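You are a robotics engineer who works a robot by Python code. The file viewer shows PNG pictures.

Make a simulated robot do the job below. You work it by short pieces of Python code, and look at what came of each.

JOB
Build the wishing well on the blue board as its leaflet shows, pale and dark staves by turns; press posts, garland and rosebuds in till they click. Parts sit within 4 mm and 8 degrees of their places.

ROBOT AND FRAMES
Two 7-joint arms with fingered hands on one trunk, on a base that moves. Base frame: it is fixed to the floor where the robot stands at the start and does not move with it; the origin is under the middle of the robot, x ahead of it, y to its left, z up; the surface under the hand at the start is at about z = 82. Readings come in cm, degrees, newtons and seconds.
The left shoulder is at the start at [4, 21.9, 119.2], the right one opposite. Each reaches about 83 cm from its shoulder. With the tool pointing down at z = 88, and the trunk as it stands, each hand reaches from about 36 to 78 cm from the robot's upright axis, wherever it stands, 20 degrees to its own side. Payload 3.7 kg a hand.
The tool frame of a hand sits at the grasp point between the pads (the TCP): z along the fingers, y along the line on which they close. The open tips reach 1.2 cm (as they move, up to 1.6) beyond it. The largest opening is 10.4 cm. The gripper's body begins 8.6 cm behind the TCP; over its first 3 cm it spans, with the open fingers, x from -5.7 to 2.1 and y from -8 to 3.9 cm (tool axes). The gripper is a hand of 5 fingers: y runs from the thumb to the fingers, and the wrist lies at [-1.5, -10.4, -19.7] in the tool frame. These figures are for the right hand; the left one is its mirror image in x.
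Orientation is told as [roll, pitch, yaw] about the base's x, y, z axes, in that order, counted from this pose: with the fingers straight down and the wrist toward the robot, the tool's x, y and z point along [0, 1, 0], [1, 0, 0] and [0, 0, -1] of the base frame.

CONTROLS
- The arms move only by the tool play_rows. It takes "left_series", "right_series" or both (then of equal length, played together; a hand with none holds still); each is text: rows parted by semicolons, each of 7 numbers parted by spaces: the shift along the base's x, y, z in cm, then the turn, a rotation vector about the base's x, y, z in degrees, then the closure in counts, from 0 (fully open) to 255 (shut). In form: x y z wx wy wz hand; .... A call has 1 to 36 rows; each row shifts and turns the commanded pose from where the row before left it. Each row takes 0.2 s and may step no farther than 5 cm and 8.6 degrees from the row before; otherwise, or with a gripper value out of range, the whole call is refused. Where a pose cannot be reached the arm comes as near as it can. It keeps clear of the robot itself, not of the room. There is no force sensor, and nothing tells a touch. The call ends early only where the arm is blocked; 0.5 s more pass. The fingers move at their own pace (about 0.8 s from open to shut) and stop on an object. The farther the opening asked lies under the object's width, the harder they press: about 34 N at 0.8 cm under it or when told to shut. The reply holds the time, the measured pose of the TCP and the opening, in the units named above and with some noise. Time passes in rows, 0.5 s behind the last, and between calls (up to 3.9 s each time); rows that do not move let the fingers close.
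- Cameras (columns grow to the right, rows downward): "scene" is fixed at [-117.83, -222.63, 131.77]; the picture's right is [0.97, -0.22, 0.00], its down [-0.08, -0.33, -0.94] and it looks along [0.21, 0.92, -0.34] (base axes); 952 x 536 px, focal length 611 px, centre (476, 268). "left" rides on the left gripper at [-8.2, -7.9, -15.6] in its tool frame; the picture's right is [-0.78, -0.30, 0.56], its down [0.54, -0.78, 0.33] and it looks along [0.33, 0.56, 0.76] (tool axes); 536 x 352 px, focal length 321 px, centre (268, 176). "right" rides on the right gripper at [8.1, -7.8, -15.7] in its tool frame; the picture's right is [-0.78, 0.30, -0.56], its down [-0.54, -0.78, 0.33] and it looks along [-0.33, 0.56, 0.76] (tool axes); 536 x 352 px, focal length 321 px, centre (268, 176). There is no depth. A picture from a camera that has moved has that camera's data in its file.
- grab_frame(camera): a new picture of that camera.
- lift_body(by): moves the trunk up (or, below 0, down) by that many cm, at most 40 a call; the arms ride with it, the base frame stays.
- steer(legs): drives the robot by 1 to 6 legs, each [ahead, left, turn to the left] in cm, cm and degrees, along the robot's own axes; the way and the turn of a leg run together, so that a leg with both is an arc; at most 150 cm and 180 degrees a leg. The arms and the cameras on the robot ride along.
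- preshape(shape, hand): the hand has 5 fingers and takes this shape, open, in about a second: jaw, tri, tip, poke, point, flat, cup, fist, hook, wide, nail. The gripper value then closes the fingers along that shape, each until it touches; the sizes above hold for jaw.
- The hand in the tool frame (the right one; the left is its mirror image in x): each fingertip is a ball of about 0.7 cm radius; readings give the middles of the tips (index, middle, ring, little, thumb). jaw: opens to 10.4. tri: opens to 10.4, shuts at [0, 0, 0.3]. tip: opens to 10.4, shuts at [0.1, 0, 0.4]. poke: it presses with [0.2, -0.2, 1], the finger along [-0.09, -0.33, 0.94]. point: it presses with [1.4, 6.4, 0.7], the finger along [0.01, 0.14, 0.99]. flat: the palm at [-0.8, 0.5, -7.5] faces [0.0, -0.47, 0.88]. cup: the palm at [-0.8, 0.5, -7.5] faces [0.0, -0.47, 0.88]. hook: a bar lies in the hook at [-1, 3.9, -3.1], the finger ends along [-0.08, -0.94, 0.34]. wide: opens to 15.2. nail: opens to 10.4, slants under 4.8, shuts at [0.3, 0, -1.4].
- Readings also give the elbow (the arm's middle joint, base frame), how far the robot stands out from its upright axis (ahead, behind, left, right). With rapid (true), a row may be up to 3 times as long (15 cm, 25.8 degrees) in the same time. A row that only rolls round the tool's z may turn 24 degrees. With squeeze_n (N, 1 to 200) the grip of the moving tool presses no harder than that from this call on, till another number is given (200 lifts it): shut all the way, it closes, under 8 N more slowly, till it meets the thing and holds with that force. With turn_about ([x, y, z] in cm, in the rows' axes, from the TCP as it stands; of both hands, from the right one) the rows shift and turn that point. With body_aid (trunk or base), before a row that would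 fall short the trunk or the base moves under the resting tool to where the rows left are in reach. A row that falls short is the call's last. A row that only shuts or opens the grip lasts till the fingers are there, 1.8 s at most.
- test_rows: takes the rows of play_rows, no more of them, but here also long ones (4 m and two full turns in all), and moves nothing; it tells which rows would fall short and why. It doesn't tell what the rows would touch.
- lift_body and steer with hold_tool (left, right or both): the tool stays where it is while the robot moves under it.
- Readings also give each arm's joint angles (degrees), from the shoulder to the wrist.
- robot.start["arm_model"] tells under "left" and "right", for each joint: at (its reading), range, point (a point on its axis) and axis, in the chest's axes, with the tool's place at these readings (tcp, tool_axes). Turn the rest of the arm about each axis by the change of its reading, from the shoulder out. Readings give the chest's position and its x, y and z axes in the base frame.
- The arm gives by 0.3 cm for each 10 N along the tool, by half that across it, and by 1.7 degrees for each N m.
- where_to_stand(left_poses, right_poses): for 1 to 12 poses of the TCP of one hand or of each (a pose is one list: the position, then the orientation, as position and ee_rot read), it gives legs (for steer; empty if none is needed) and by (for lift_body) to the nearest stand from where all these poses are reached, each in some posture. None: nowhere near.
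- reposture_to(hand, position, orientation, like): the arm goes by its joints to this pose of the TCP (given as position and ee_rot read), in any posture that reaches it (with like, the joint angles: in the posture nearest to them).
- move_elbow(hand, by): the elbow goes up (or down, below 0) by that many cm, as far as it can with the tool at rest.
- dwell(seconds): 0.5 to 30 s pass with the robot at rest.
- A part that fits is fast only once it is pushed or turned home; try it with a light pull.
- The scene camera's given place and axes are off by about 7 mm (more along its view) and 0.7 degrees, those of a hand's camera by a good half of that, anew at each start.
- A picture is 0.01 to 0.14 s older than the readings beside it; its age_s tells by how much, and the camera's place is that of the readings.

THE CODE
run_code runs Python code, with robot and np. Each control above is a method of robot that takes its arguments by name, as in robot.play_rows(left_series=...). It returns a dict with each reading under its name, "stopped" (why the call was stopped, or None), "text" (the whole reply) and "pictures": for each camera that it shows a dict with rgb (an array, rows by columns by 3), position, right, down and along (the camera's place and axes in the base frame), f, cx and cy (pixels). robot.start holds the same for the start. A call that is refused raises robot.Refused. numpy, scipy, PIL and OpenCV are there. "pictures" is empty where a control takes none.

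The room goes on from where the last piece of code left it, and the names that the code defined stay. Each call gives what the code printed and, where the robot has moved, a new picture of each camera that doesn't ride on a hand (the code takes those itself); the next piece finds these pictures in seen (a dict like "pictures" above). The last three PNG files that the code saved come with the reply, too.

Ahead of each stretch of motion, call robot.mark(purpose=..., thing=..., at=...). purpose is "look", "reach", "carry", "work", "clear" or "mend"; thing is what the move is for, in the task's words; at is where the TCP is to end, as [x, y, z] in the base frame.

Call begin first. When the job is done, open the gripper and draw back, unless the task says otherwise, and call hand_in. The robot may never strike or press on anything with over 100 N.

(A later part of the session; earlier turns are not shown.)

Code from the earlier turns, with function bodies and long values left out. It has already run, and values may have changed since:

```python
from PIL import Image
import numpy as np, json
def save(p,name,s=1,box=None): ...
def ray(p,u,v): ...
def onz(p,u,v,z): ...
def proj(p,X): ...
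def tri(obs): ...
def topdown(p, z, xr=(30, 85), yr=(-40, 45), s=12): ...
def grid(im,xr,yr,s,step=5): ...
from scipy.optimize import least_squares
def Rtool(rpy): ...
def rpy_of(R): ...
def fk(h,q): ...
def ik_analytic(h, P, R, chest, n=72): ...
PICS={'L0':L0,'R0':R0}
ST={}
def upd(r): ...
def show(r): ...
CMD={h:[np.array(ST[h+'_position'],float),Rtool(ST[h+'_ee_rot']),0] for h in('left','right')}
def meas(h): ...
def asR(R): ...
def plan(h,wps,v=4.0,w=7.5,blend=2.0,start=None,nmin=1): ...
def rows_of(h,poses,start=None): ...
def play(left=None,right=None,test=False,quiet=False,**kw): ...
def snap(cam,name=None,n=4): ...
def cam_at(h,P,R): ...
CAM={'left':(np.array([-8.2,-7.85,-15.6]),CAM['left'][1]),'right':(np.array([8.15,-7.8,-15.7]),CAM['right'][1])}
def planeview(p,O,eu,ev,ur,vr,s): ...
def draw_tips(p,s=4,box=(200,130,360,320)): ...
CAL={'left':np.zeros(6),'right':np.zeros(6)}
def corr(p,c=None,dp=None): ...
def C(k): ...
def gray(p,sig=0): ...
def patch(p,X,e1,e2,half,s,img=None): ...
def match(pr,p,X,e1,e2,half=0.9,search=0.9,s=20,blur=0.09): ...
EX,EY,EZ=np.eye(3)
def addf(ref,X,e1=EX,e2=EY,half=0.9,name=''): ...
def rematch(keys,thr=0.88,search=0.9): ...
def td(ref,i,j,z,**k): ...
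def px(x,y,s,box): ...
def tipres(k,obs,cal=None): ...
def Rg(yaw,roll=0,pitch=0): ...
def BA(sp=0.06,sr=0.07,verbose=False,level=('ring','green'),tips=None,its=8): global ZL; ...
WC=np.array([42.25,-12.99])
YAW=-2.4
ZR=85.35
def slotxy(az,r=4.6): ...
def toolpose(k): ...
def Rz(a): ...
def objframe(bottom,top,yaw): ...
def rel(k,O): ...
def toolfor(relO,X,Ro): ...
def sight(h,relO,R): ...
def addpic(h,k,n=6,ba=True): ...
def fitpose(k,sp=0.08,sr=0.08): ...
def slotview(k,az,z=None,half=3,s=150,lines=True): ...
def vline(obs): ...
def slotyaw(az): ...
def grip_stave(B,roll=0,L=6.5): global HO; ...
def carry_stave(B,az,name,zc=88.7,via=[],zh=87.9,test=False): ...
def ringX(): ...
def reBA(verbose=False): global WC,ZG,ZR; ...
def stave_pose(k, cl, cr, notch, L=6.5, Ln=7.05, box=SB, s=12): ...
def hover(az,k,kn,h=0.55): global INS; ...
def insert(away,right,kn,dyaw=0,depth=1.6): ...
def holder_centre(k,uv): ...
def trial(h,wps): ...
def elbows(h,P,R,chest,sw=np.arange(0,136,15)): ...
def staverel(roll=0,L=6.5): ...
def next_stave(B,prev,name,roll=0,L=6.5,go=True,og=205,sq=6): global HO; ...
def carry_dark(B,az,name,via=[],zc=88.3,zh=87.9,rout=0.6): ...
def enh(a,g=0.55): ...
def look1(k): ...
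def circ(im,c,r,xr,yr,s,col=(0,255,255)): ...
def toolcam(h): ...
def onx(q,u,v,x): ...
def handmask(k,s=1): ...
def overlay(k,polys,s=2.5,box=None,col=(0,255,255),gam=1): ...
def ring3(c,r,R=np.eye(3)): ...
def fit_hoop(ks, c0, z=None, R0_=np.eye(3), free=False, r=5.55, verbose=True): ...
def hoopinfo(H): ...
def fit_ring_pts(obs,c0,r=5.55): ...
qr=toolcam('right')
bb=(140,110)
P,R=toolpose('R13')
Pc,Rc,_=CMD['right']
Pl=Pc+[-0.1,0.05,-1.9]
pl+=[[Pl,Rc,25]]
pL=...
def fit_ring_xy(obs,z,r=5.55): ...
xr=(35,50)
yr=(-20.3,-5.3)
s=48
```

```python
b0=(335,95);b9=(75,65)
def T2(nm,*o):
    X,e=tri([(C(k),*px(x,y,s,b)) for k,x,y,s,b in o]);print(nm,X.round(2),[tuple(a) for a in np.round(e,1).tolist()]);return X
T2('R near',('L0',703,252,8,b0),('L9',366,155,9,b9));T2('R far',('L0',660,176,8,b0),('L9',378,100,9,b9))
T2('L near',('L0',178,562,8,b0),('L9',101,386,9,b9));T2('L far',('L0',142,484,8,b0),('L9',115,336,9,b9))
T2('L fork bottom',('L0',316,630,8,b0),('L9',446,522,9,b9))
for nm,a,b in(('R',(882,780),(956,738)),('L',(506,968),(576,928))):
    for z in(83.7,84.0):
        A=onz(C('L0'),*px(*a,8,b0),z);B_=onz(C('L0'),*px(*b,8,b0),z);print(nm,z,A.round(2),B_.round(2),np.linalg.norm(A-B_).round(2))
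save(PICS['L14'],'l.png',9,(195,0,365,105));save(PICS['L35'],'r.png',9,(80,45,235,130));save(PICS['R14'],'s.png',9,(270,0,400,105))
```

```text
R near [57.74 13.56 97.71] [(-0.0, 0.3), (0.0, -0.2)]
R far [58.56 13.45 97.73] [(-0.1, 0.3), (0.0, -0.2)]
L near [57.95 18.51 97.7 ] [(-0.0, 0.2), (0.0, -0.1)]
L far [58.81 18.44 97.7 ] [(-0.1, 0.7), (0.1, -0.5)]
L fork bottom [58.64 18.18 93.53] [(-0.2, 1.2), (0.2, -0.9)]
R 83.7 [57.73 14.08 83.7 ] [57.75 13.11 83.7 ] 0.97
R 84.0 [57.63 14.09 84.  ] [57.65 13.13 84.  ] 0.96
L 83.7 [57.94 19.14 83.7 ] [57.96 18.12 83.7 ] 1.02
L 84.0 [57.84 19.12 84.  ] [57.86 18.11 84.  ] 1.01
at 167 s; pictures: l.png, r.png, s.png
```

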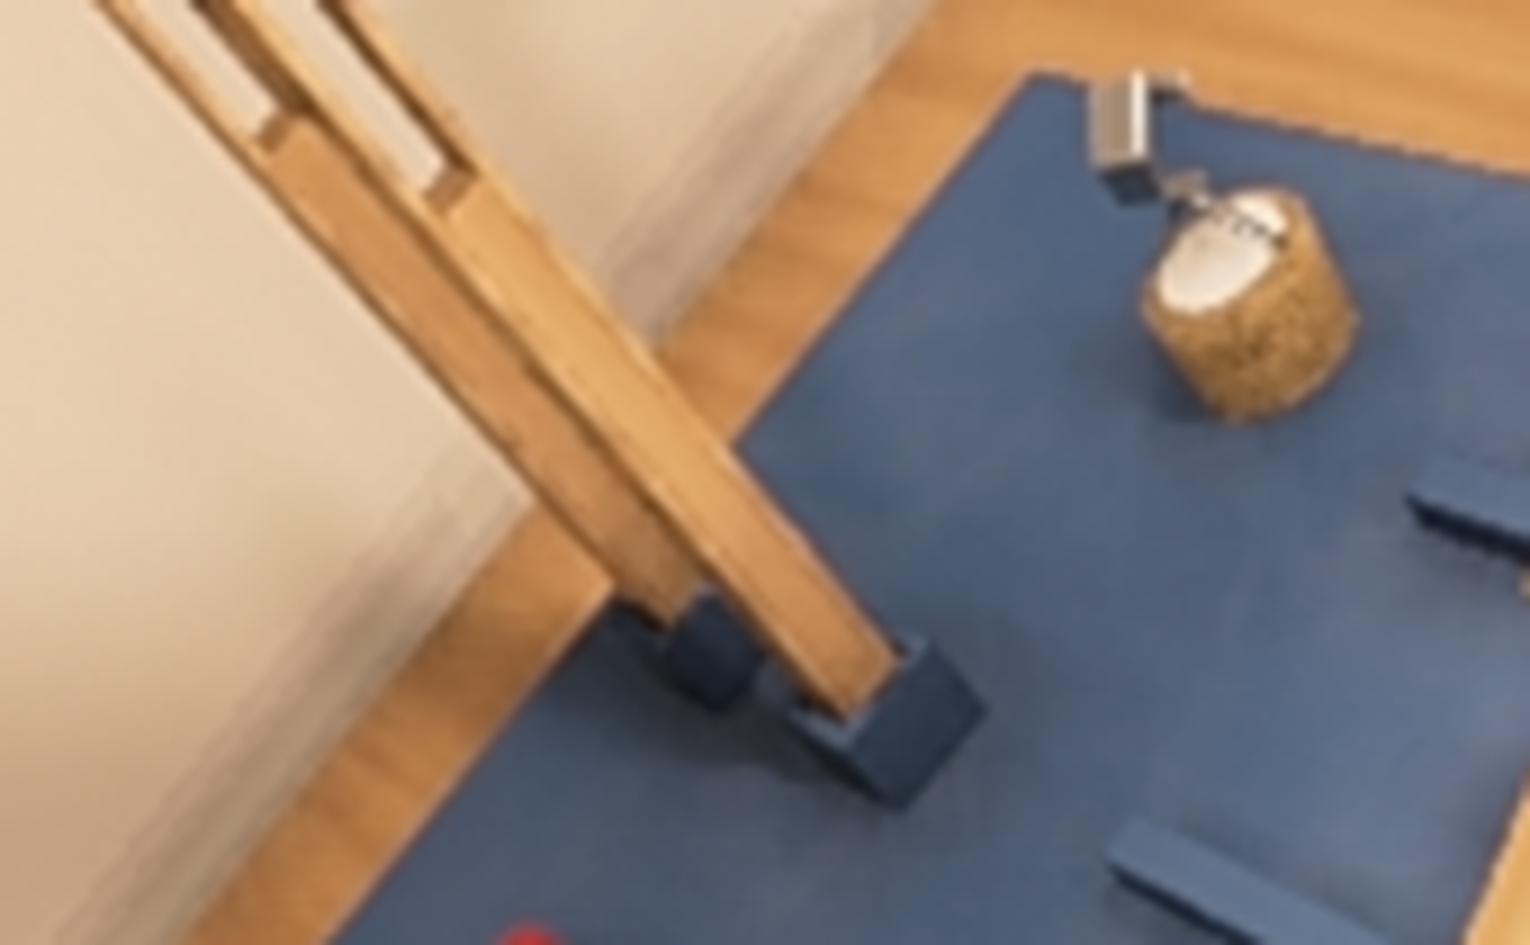

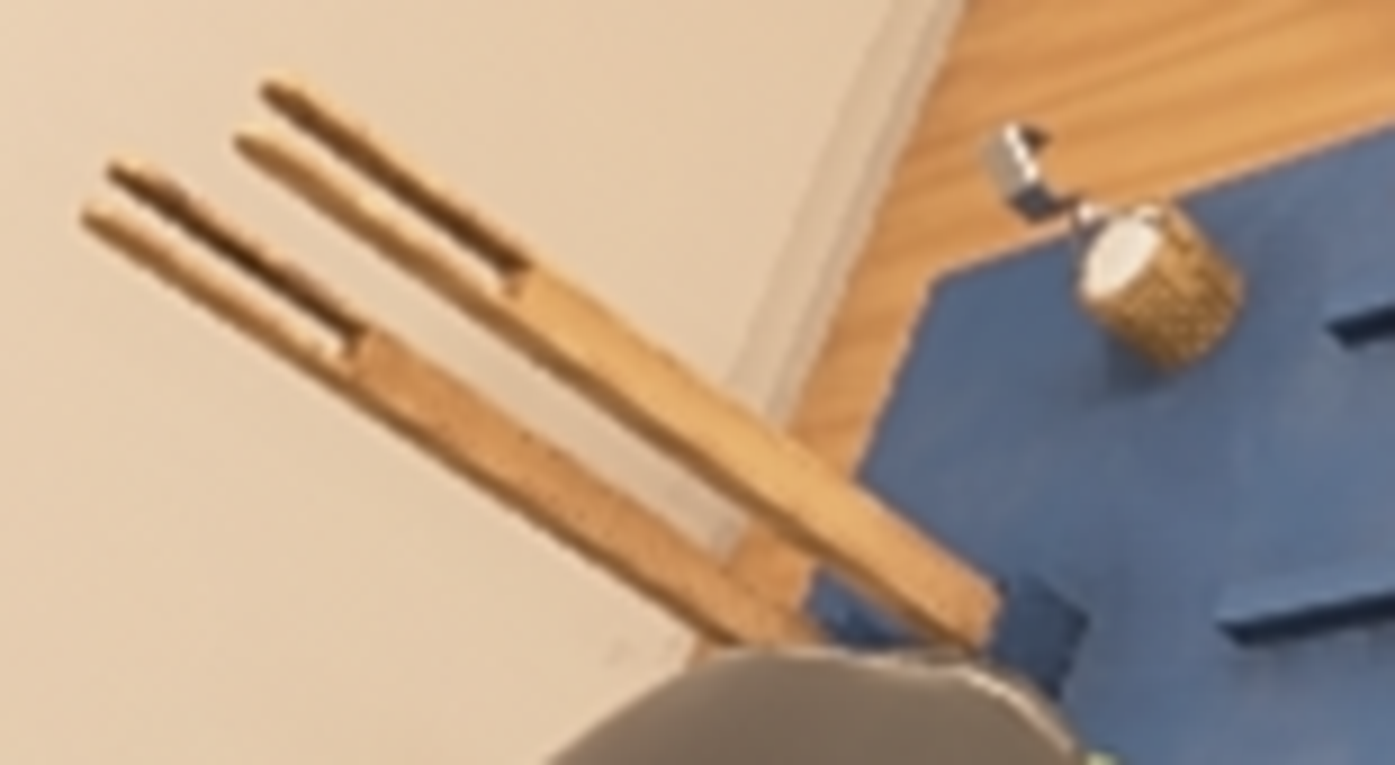

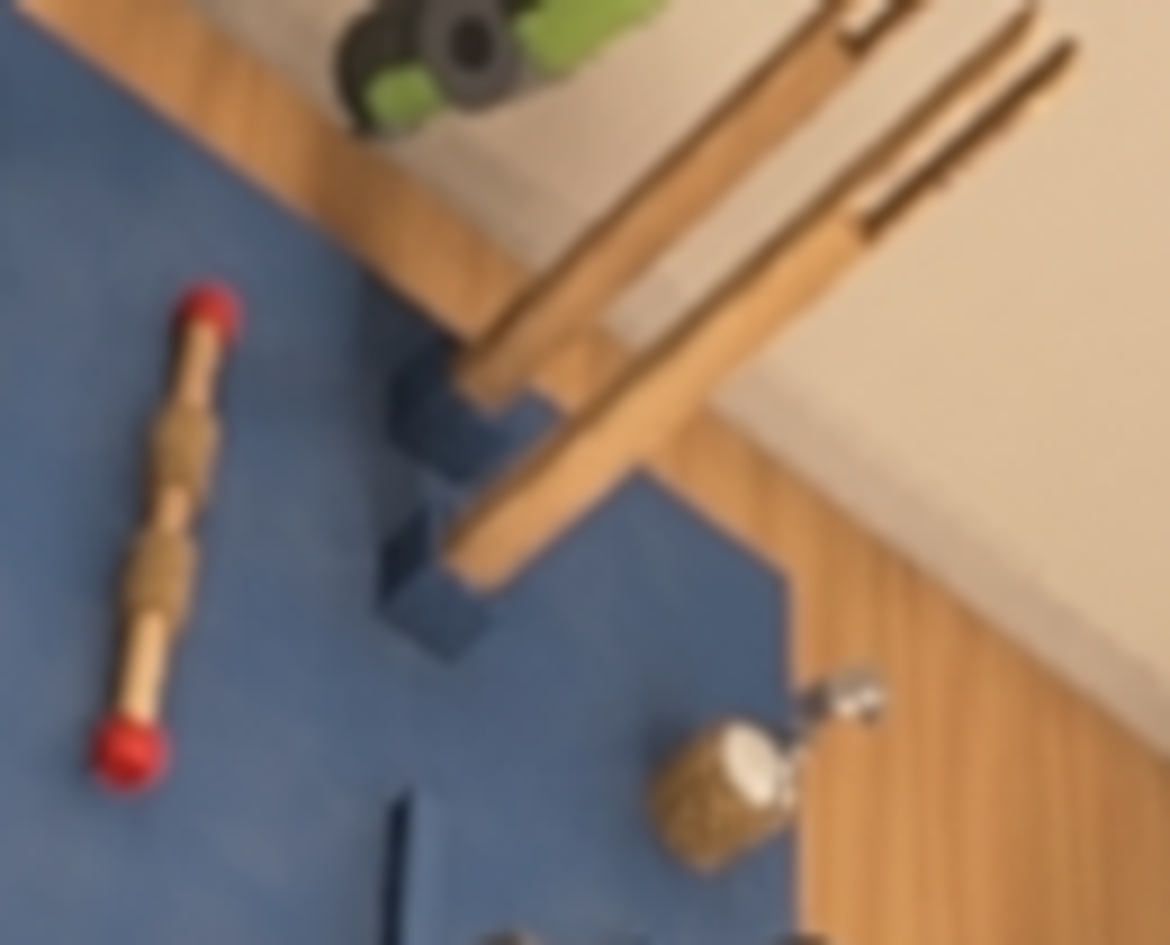

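```python
import inspect
addpic('right','R15');addpic('left','L46');snap('scene','S9')
save(PICS['R15'],'a.png',2.5);save(PICS['L46'],'b.png',2.5);save(PICS['S9'],'c.png',4,(520,130,850,330))
print(ST['stands out'],ST['left_joint angles'],ST['right_joint angles'],ST['left_elbow'],ST['right_elbow'])
print(list(PICS.keys()))
print(CAM,CAL)
```

```text
R15 16 feat, med px 0.09 dp [-0.06  0.08  0.03  0.14 -0.06  0.05] tool [ 41.15 -24.21  98.23] [-0.3 -0.6 75.1] -cmd [ 0.15 -0.21  0.23]
L46 63 feat, med px 0.03 dp [-0.05 -0.03  0.07 -0.03 -0.13 -0.06] tool [43.2   2.82 98.04] [ -0.3  -0.3 -45.6] -cmd [ 0.2  -0.18  0.04]
[53.8, 32.4, 58.8, 39.0] [109.2, 73.7, -115.5, 101.5, 109.6, -47.5, -26.2] [79.8, 23.4, -79.0, 97.9, 82.8, -60.6, -2.7] [9.91, 22.45, 121.53] [28.81, -62.22, 114.14]
['L0', 'R0', 'L1', 'R1', 'L2', 'L3', 'L3b', 'L4', 'L5', 'L6', 'L7', 'L8', 'L9', 'L10', 'L11', 'L12', 'L13', 'G3', 'L14', 'L15', 'L16', 'L17', 'L18', 'G4', 'L19', 'L20', 'L21', 'G5', 'L22', 'L23', 'L24', 'G6', 'L25', 'L26', 'L27', 'L28', 'G7', 'L29', 'L30', 'L31', 'G8', 'L32', 'L33', 'L34', 'G9', 'L35', 'L36', 'L37', 'G10', 'L38', 'L39', 'L39b', 'L39c', 'L40', 'L41', 'R2', 'S1', 'R3', 'R4', 'R5', 'S2', 'R6', 'R7', 'L42', 'R8', 'R9', 'R10', 'R11', 'R12', 'L43', 'R13', 'L44', 'R14', 'L45', 'R15', 'L46', 'S9']
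{'left': (array([ -8.2 ,  -7.8 , -15.58]), array([[-0.7762,  0.5345,  0.3343],
       [-0.2955, -0.777 ,  0.5558],
       [ 0.5568,  0.3328,  0.761 ]])), 'right': (array([  8.15,  -7.8 , -15.7 ]), array([[-0.77605397, -0.53582466, -0.33240038],
       [ 0.2985443 , -0.77663536,  0.55482302],
       [-0.55545532,  0.33146531,  0.76262101]]))} {'left': array([-0.579753  , -0.04791387,  0.11652539,  0.2680995 , -0.11015546,
        0.37189759]), 'right': array([-0.10051846,  0.04727819, -0.21960043,  0.33537193, -0.11320236,
        0.31191554])}
at 167 s; pictures: a.png, b.png, c.png
```

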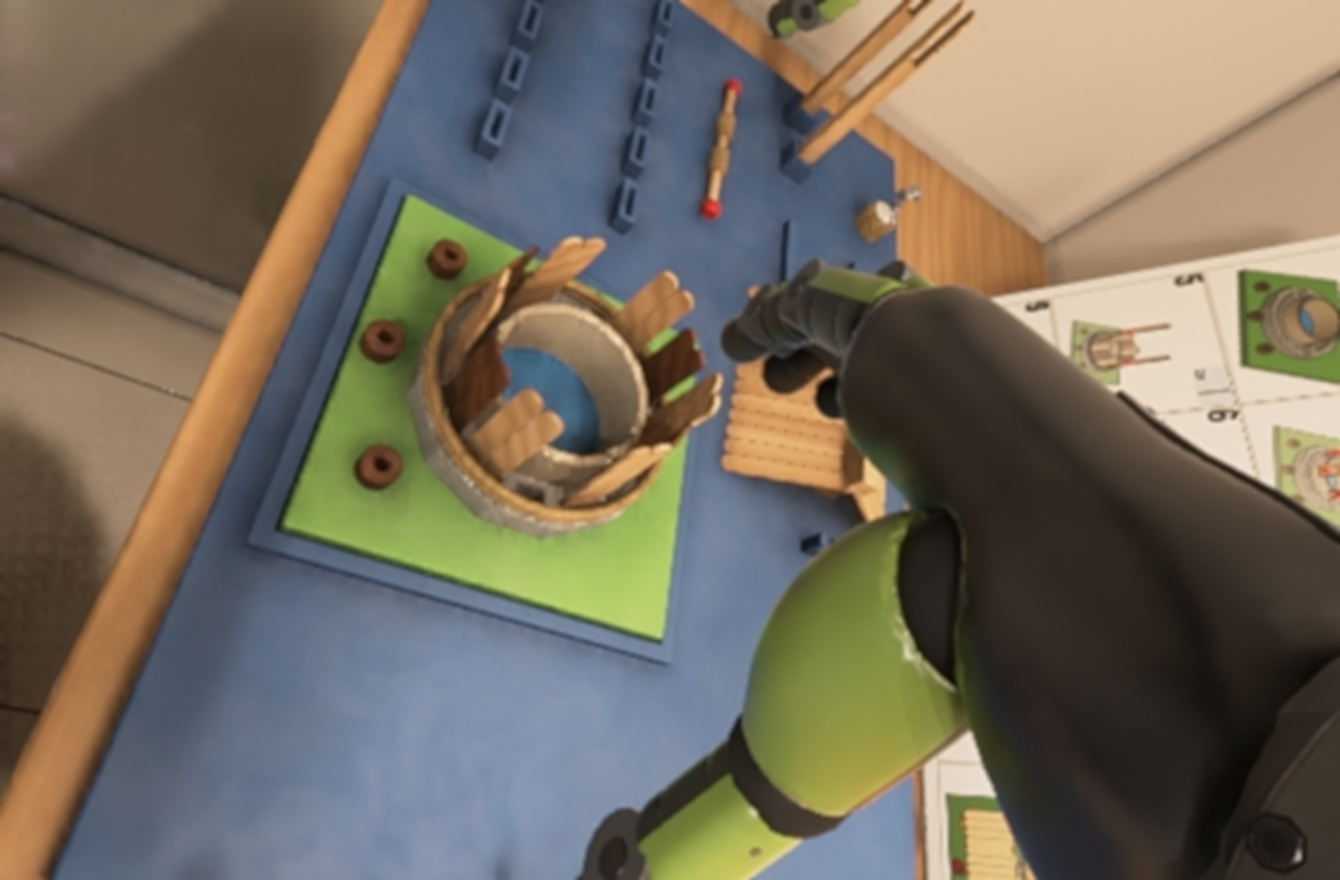

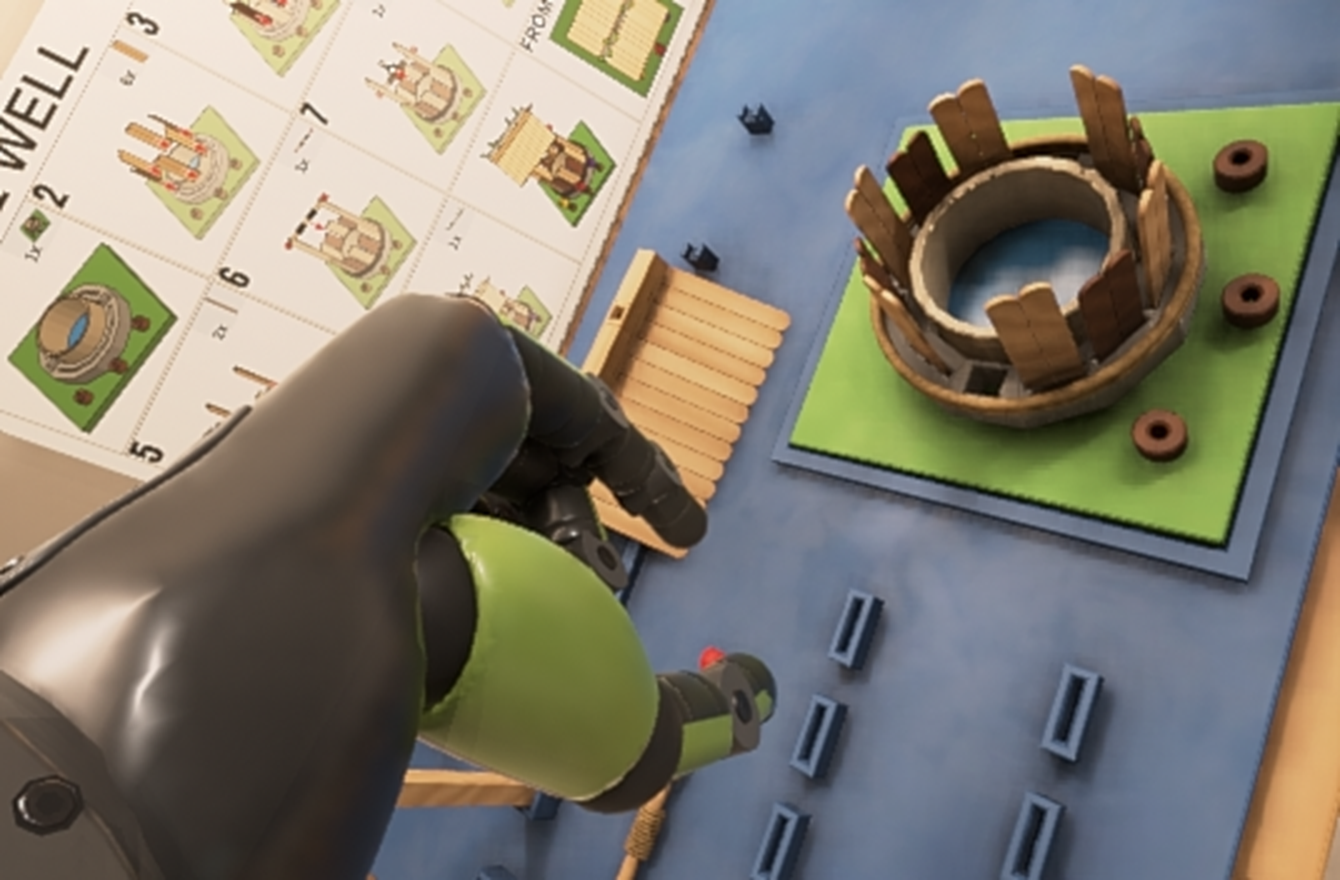

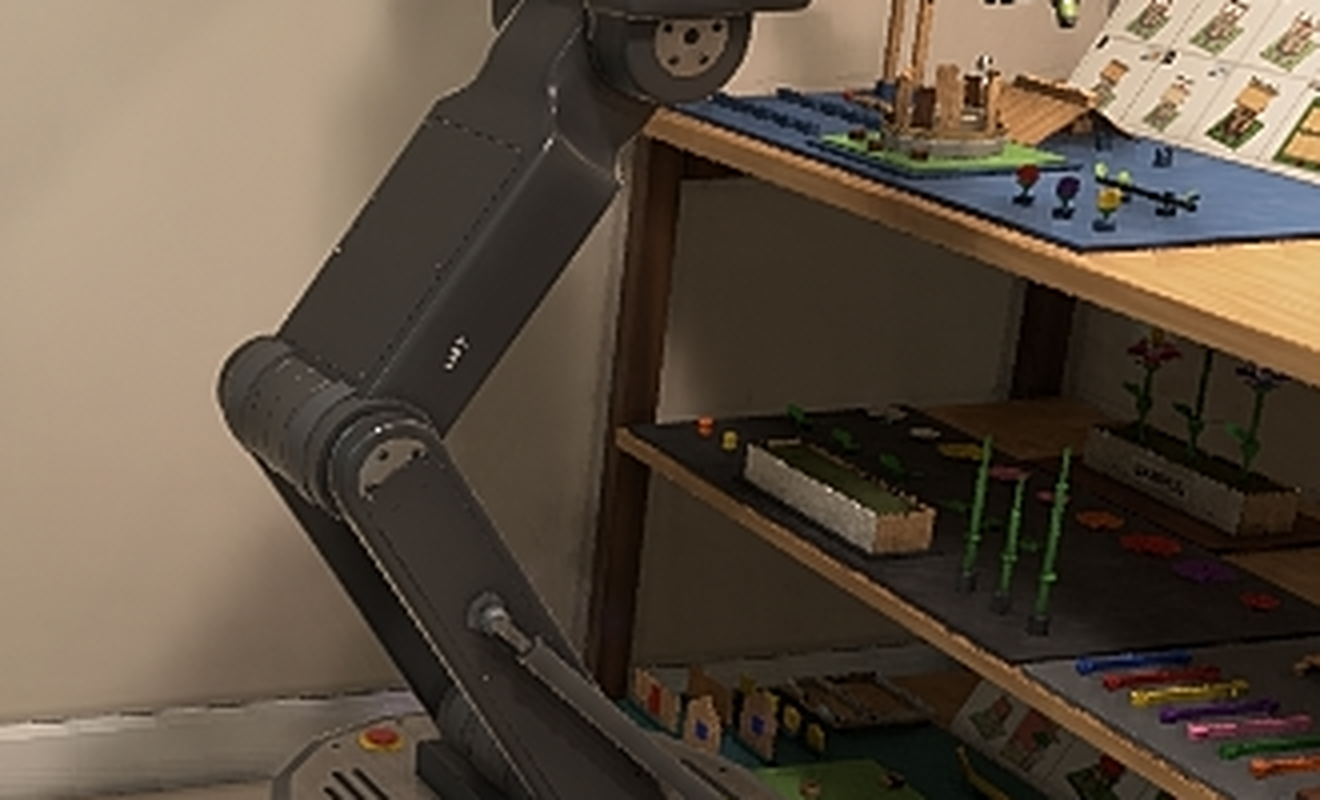

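```python
def where(X,m=10):
    o=[]
    for k,p in PICS.items():
        if p['cam']=='scene': continue
        c=C(k);d=(np.array(X)-c['position'])@c['along']
        if d<3: continue
        u,v=proj(c,np.array([X]))[0]
        if m<u<536-m and m<v<352-m: o.append('%s(%d,%d d%d)'%(k,u,v,d))
    return ' '.join(o)
print(where([58.15,13.5,97.7]));print(where([58.15,13.5,84]))
def postbox(c,z0=82.8,z1=97.72,hx=.525,hy=.5,yaw=YAW):
    R=Rz(yaw);cs=[np.array([c[0],c[1],0])+R@np.array([a*hx,b*hy,0]) for a,b in((1,1),(1,-1),(-1,-1),(-1,1))]
    L=[np.array([q+[0,0,z0],q+[0,0,z1]]) for q in cs]
    L+=[np.array([q+[0,0,z] for q in cs+cs[:1]]) for z in (z0,z1)]
    return L
Image.fromarray(overlay('R15',postbox((58.15,13.5))+postbox((58.38,18.48)),8,(290,0,410,100))).save('a.png')
save(PICS['R15'],'b.png',8,(290,0,410,100))
```

```text
L0(420,122 d21) L1(212,180 d31) L3(70,217 d33) L3b(69,217 d32) L4(77,161 d25) L5(33,148 d23) L6(12,272 d31) L9(116,79 d31) L10(115,80 d31) G3(118,26 d27) L22(54,158 d38) L23(88,74 d38) L24(71,58 d36) L28(138,125 d25) G7(84,93 d22) G8(121,55 d20) L32(98,112 d34) L33(81,82 d32) L34(64,74 d31) G9(170,14 d19) L35(108,56 d40) L36(105,48 d39) L37(93,38 d38) L41(98,312 d26) L42(97,312 d26) R12(461,79 d35) L43(98,312 d26) R13(502,49 d32) L44(97,312 d26) L45(97,313 d26) L46(97,313 d26)
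L0(447,185 d31) L1(285,213 d41) L3(174,241 d43) L3b(173,241 d43) L4(200,205 d36) L5(178,199 d33) L6(136,283 d41) L7(129,251 d41) L8(115,249 d40) L9(213,144 d41) L10(212,145 d41) G3(225,114 d37) L14(291,76 d41) L15(281,69 d40) L16(273,59 d38) L17(286,75 d40) L18(286,77 d41) G4(250,93 d35) L19(278,37 d46) L20(275,29 d45) L21(271,17 d44) G5(285,70 d33) L22(150,199 d48) L23(175,134 d48) L24(165,125 d46) G6(313,54 d32) L28(245,190 d35) G7(218,174 d32) G8(251,152 d30) L32(193,166 d44) L33(182,145 d42) L34(173,141 d41) G9(290,130 d28) L35(189,114 d50) L36(188,112 d49) L37(180,106 d47) G10(330,105 d27) L38(114,323 d39) L39(99,325 d38) L39b(99,325 d38) L39c(101,326 d38) L40(85,324 d37) L41(211,314 d37) L42(211,314 d37) R12(364,134 d46) L43(211,314 d37) R13(394,121 d42) L44(211,314 d36) R14(321,63 d55) L45(211,315 d36) R15(321,63 d55) L46(211,315 d36)
at 167 s; pictures: a.png, b.png
```

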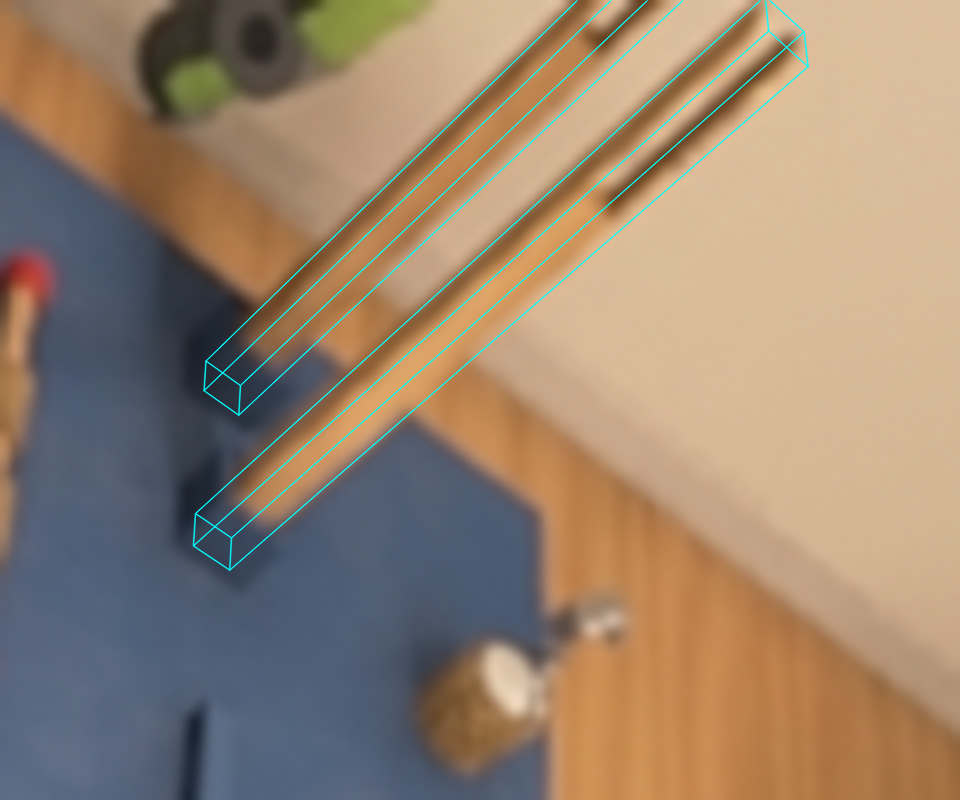

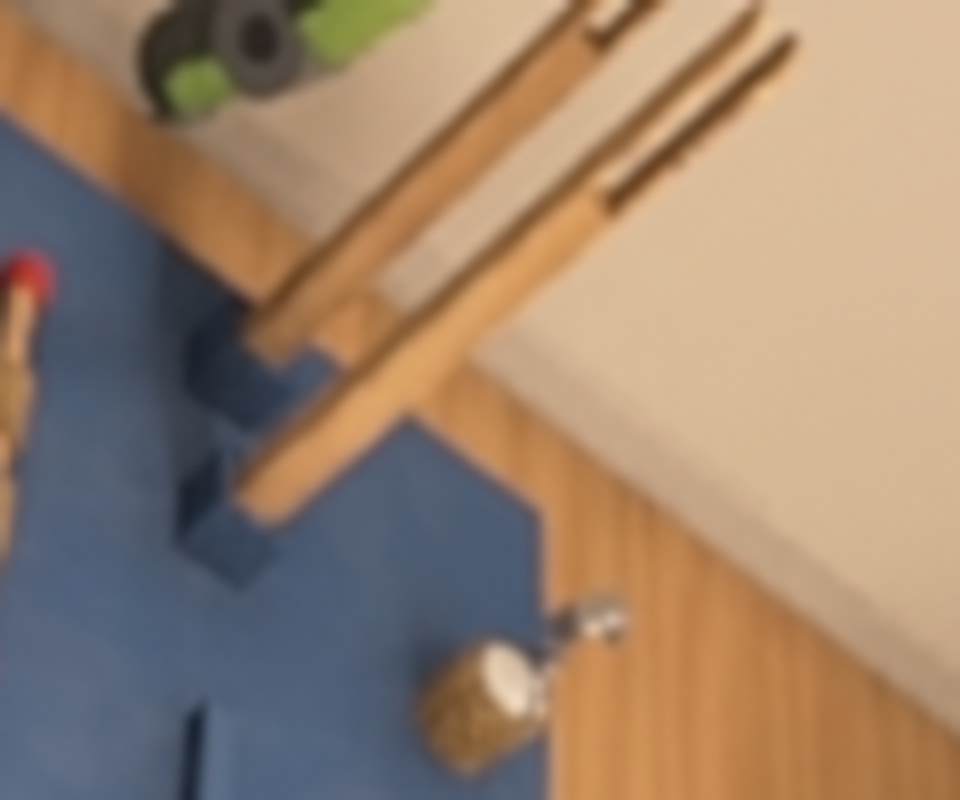

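```python
PB=postbox((58.15,13.5))+postbox((58.38,18.48))
Image.fromarray(overlay('L0',PB,7,(370,80,536,230),gam=1)).save('a.png')
save(PICS['L0'],'b.png',7,(370,80,536,230))
Image.fromarray(overlay('L4',PB,6,(30,130,240,280),gam=1)).save('c.png')
```

```text
at 167 s; pictures: a.png, b.png, c.png
```

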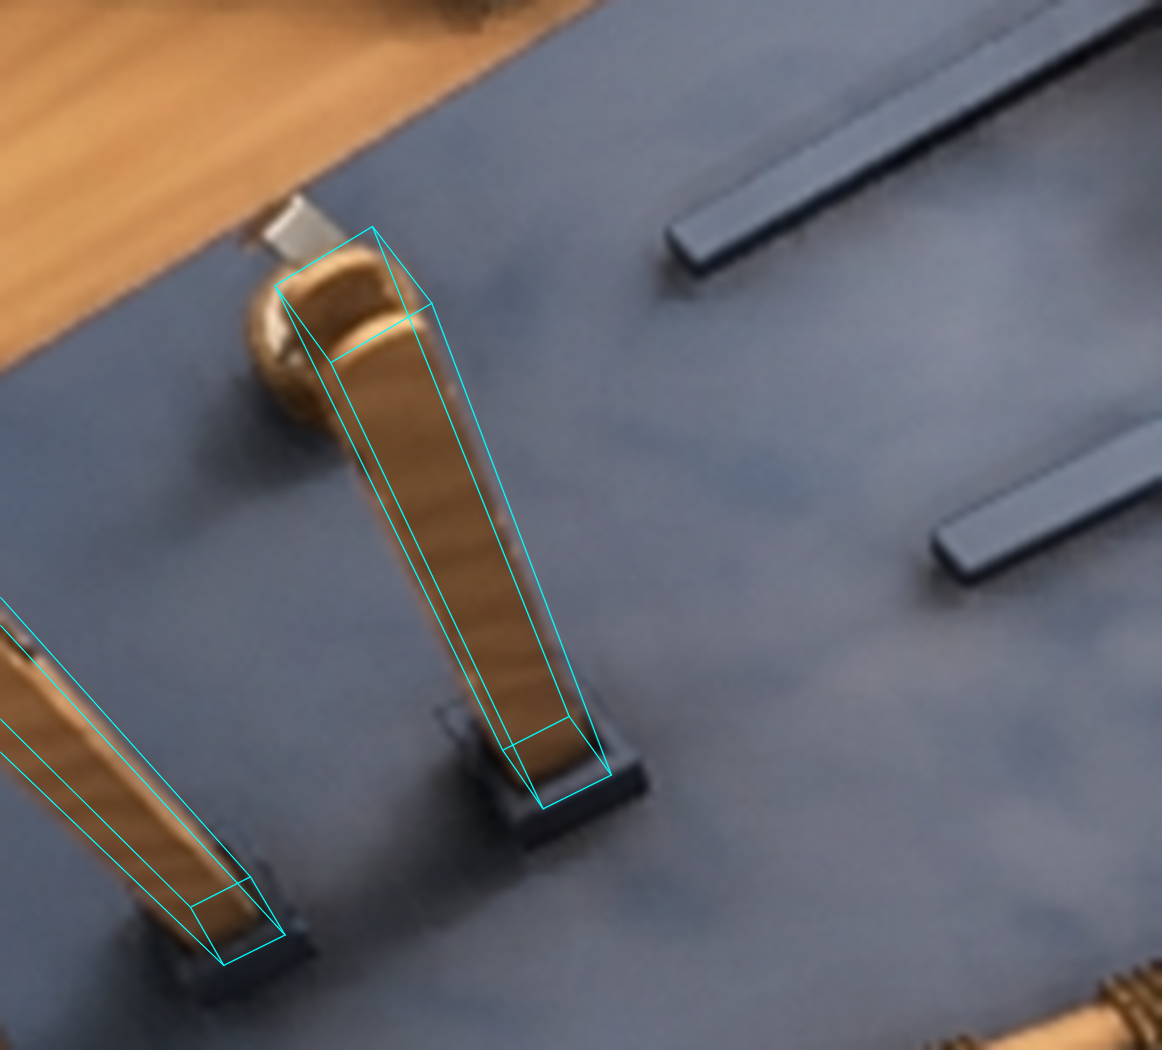

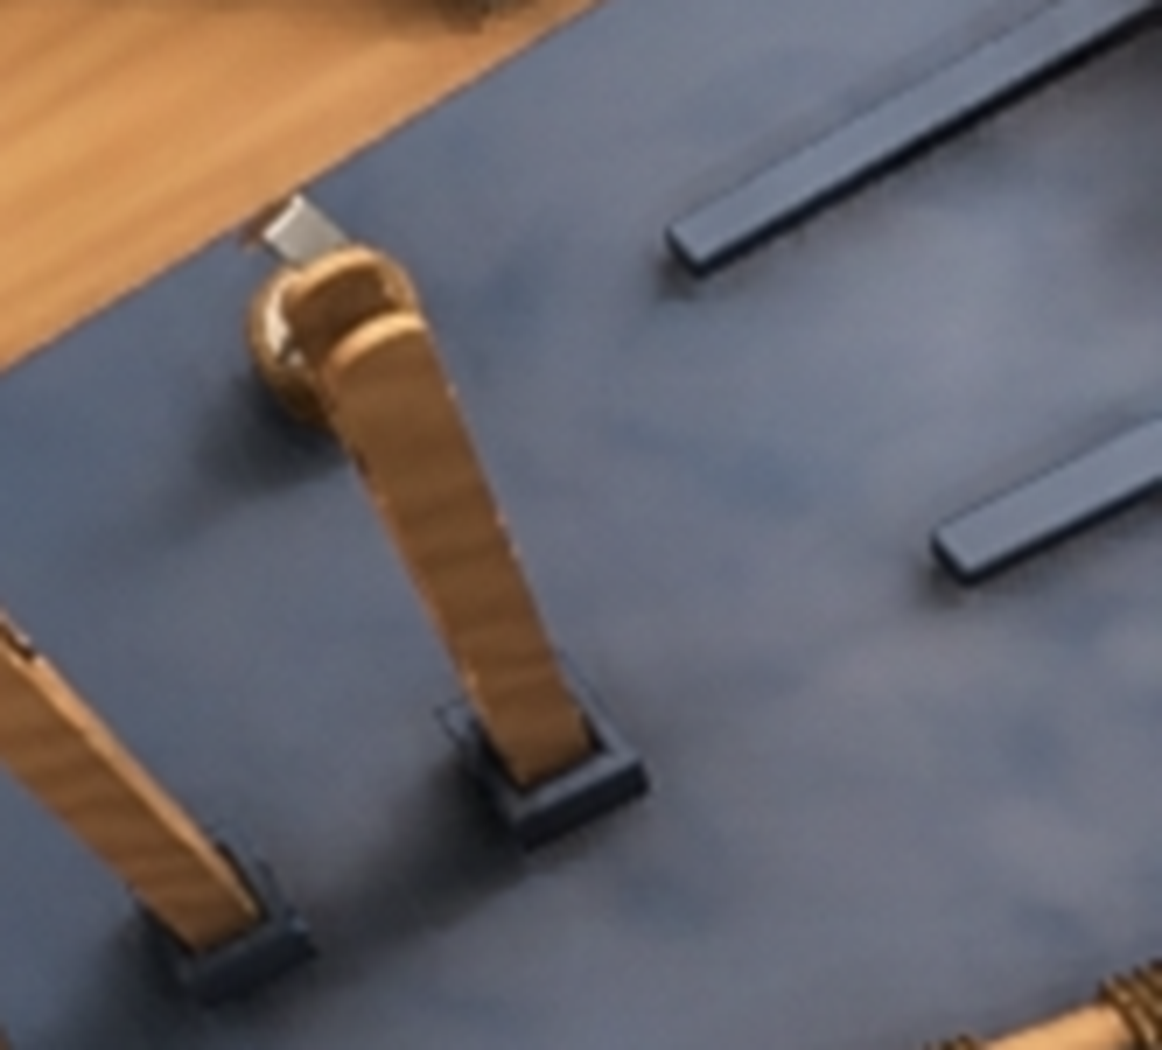

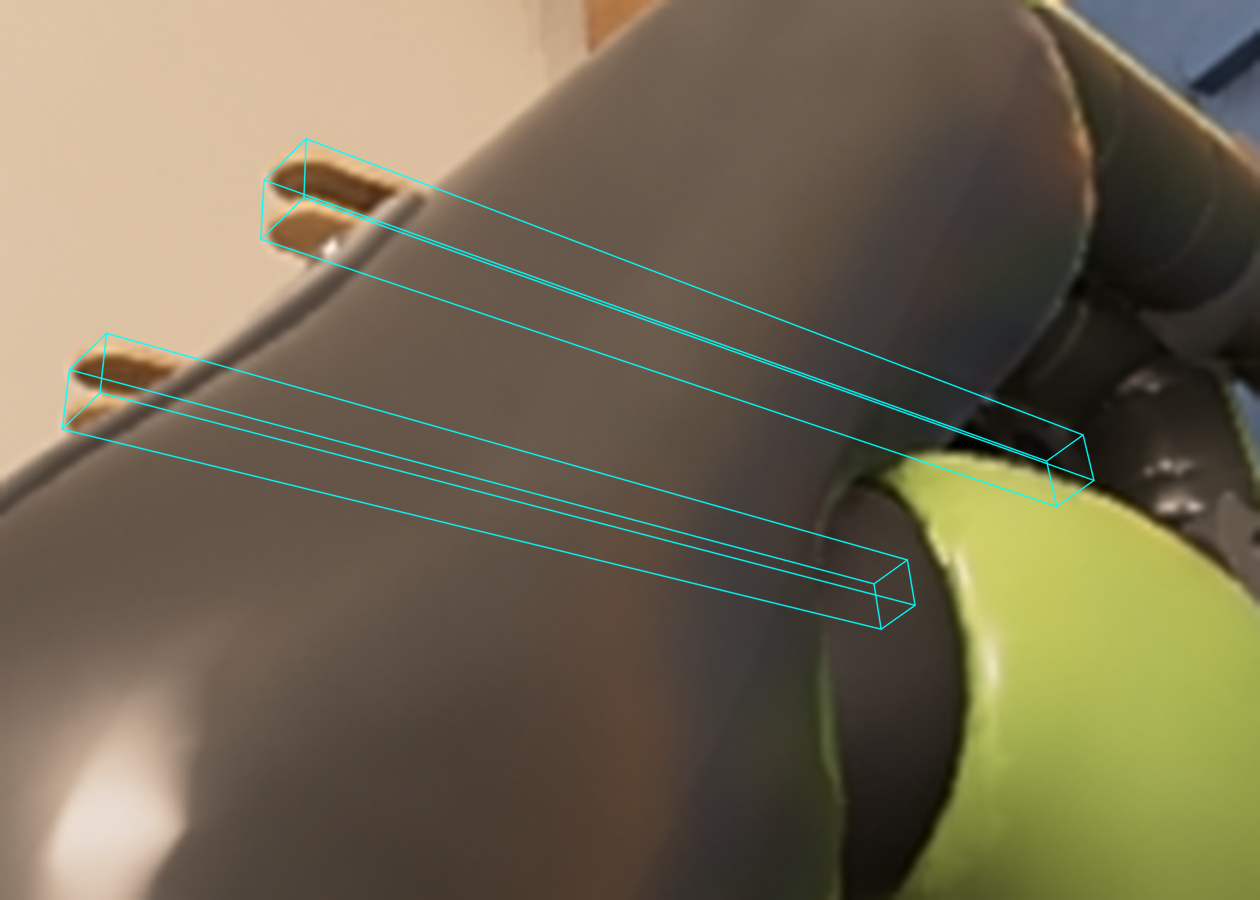

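```python
def simcam(h,P,R):
    t,M=CAM[h];A=R@M
    return dict(position=np.array(P)+R@t,right=A[:,0],down=A[:,1],along=A[:,2],f=321,cx=268,cy=176)
def pj(c,X):
    d=np.atleast_2d(X)-c['position'];z=d@c['along']
    return np.stack([268+321*(d@c['right'])/z,176+321*(d@c['down'])/z],1)
pts=np.array([[*slotxy(-90),ZR],[*slotxy(90),ZR],[*slotxy(-90),98.6],[*slotxy(90),98.6],[*WC,94.6],[*WC,103]])
chest=np.array(ST['chest position'])
for yaw in (45,60,75):
  for tilt in (20,30,40):
    R=Rg(yaw,0,-tilt)
    t=CAM['right'][0]
    for cam in ([33,-41,102],):
        P=np.array(cam)-R@t
        print(yaw,tilt,P.round(1),'toolz',R[:,2].round(2),pj(simcam('right',P,R),pts).round(0).astype(int).tolist())
        print('    ',elbows('right',P,R,chest))
print(robot.start['arm_model']['right'])
```

```text
45 20 [ 47.7 -37.8  89.9] toolz [ 0.24  0.24 -0.94] [[47, 38], [23, -36], [115, -169], [71, -234], [70, -129], [121, -312]]
     d 40 0:(y-51.0 z89 j76) 15:(y-56.9 z90 j68) 30:(y-62.4 z92 j59) 45:(y-67.2 z96 j50) 60:(y-70.8 z100 j41) 75:(y-73.0 z105 j31) 90:(y-73.8 z111 j21) 105:(y-73.0 z116 j13) 120:(y-70.6 z122 j10) 135:(y-67.0 z126 j16)
45 30 [ 49.1 -36.4  92.3] toolz [ 0.35  0.35 -0.87] [[5, 93], [-17, 23], [80, -91], [39, -145], [35, -59], [87, -201]]
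     d 40 0:(y-51.1 z89 j67) 15:(y-57.0 z90 j59) 30:(y-62.6 z92 j49) 45:(y-67.3 z95 j40) 60:(y-70.9 z100 j30) 75:(y-73.2 z105 j20) 90:(y-74.0 z110 j12) 105:(y-73.2 z116 j11) 120:(y-70.9 z121 j17) 135:(y-67.2 z126 j26)
45 40 [ 50.1 -35.4  95. ] toolz [ 0.45  0.45 -0.77] [[-46, 150], [-66, 80], [45, -27], [5, -73], [-4, 2], [54, -118]]
     d 40 0:(y-51.1 z89 j59) 15:(y-57.1 z90 j50) 30:(y-62.6 z92 j40) 45:(y-67.4 z95 j29) 60:(y-71.0 z99 j19) 75:(y-73.3 z105 j10) 90:(y-74.1 z110 j8) 105:(y-73.3 z115 j16) 120:(y-71.0 z121 j27) 135:(y-67.3 z125 j37)
60 20 [ 46.4 -34.1  89.9] toolz [ 0.17  0.3  -0.94] [[137, 83], [131, 24], [223, -72], [199, -116], [182, -43], [247, -168]]
     d 42 0:(y-50.4 z90 j82) 15:(y-56.1 z91 j73) 30:(y-61.4 z93 j64) 45:(y-65.8 z96 j53) 60:(y-69.2 z101 j43) 75:(y-71.3 z106 j32) 90:(y-72.0 z111 j20) 105:(y-71.1 z116 j9) 120:(y-68.9 z121 j4) 135:(y-65.3 z126 j14)
60 30 [ 47.4 -32.4  92.3] toolz [ 0.25  0.43 -0.87] [[100, 134], [95, 77], [185, -9], [161, -46], [146, 16], [204, -87]]
     d 42 0:(y-50.6 z90 j75) 15:(y-56.3 z91 j65) 30:(y-61.5 z93 j55) 45:(y-66.0 z96 j44) 60:(y-69.4 z100 j33) 75:(y-71.5 z105 j22) 90:(y-72.2 z111 j11) 105:(y-71.4 z116 j4) 120:(y-69.1 z121 j13) 135:(y-65.6 z125 j24)
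60 40 [ 48.1 -31.2  95. ] toolz [ 0.32  0.56 -0.77] [[60, 188], [56, 130], [150, 46], [126, 13], [111, 70], [166, -22]]
     d 43 0:(y-50.7 z90 j68) 15:(y-56.4 z90 j58) 30:(y-61.6 z92 j47) 45:(y-66.1 z96 j36) 60:(y-69.5 z100 j25) 75:(y-71.6 z105 j14) 90:(y-72.3 z110 j7) 105:(y-71.5 z115 j13) 120:(y-69.2 z120 j23) 135:(y-65.7 z124 j35)
75 20 [ 44.2 -30.8  89.9] toolz [ 0.09  0.33 -0.94] [[203, 128], [208, 77], [301, 3], [286, -32], [262, 25], [333, -71]]
     d 44 0:(y-49.7 z91 j89) 15:(y-55.1 z92 j80) 30:(y-60.0 z94 j70) 45:(y-64.3 z97 j59) 60:(y-67.4 z101 j49) 75:(y-69.4 z106 j38) 90:(y-69.9 z111 j28) 105:(y-69.1 z116 j20) 120:(y-66.8 z121 j17) 135:(y-63.4 z125 j22)
75 30 [ 44.7 -29.   92.3] toolz [ 0.13  0.48 -0.87] [[171, 176], [174, 126], [262, 56], [245, 25], [226, 75], [286, -8]]
     d 44 0:(y-49.9 z91 j83) 15:(y-55.2 z91 j73) 30:(y-60.2 z93 j63) 45:(y-64.4 z97 j52) 60:(y-67.6 z101 j42) 75:(y-69.6 z105 j32) 90:(y-70.1 z111 j23) 105:(y-69.3 z116 j19) 120:(y-67.0 z120 j22) 135:(y-63.6 z125 j29)
75 40 [ 45.  -27.6  95. ] toolz [ 0.17  0.62 -0.77] [[137, 227], [140, 175], [227, 104], [210, 76], [192, 124], [247, 46]]
     d 45 0:(y-50.0 z91 j78) 15:(y-55.4 z91 j68) 30:(y-60.3 z93 j57) 45:(y-64.5 z96 j46) 60:(y-67.7 z100 j36) 75:(y-69.7 z105 j27) 90:(y-70.2 z110 j22) 105:(y-69.4 z115 j23) 120:(y-67.1 z120 j29) 135:(y-63.7 z124 j38)
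{'at': [64.09, 54.93, -36.25, 128.66, 62.81, -105.61, 53.75], 'range': [[-66.0, 170.0], [-23.0, 147.0], [-147.0, 147.0], [2.0, 144.0], [-164.0, 164.0], [-115.0, 115.0], [-172.0, 172.0]], 'point': [[3.73, -14.97, 0.08], [3.73, -21.83, 0.08], [8.65, -29.62, -2.29], [21.71, -47.11, -6.79], [26.23, -40.69, -1.31], [32.02, -25.22, 9.81], [35.35, -25.22, 5.43]], 'axis': [[0.0, -1.0, 0.0007], [-0.4348, -0.0007, -0.9005], [0.5174, -0.8186, -0.2492], [-0.3372, -0.4628, 0.8198], [0.291, 0.777, 0.5582], [0.6423, -0.5911, 0.488], [0.6047, -0.0005, -0.7965]], 'slides': [False, False, False, False, False, False, False], 'tcp': [42.54, -23.73, -9.88], 'tool_axes': [[0.0, 1.0, -0.0006], [1.0, 0.0, 0.0036], [0.0036, -0.0006, -1.0]]}
at 167 s; pictures: none, as the robot has not moved
```

```python
Rr=Rg(70,0,-35);Pr=np.array([34,-42,103.])-Rr@CAM['right'][0];print(Pr)
trial('right',[(Pr,Rr,200)])
trial('left',[((49,7,101.3),Rg(-25),180),((58.0,13.65,100.6),Rg(YAW),180)])
robot.mark(purpose='clear',thing='hoop',at=[float(a) for a in Pr])
upd(robot.preshape(shape='tip',hand='right'));CMD['right'][2]=0
robot.mark(purpose='reach',thing='post',at=[58.15,13.5,96.4])
play(left=plan('left',[((49,7,101.3),Rg(-25),180),((58.0,13.65,100.6),Rg(YAW),180)],v=3,w=7),
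     right=plan('right',[((43,-27.5,98),Rg(73,0,-14),120),(Pr,Rr,200)],v=2.5,w=6))
upd(robot.dwell(seconds=0.5))
addpic('left','L47');addpic('right','R16')
Image.fromarray(overlay('L47',PB,2.5)).save('a.png');save(PICS['R16'],'b.png',2.5);print(ST['stands out'],ST['left_fingertips'])
```

```text
[ 46.92373627 -30.32133229  94.61320911]
every row is in reach

every row is in reach

t 170.0 rows 8
left [ 58.23  13.38 100.77] [-0.1, 0.1, -3.1] err [ 0.23 -0.27  0.17] [-0.1  0.1 -0.7] open 2.78 q [107.5, 55.2, -117.3, 66.3, 100.4, -45.5, 6.7] elb [18.38, 17.26, 124.36]
right [ 46.9  -30.35  94.89] [-0.2, -35.1, 69.9] err [-0.02 -0.03  0.28] [ 0.  -0.2 -0.2] open 2.62 q [51.4, 39.2, -60.9, 95.5, 105.2, -31.5, -46.8] elb [20.1, -70.11, 103.81]
L47 18 feat, med px 0.14 dp [-0.06 -0.07  0.06  0.01  0.02  0.03] tool [ 58.23  13.42 100.8 ] [-0.1 -0.  -3.1] -cmd [ 0.23 -0.23  0.2 ]
R16 8 feat, med px 0.16 dp [-0.06  0.03 -0.    0.    0.04 -0.  ] tool [ 47.01 -30.4   94.93] [ -0.2 -35.2  69.9] -cmd [ 0.09 -0.08  0.32]
[67.3, 32.4, 54.2, 48.2] [[-0.02, 2.1, 0.35], [0.9, -0.53, -4.76], [2.51, -0.7, -5.59], [3.65, -0.77, -6.18], [-0.05, -2.31, 0.3]]
at 170 s; pictures: scene, a.png, b.png
```

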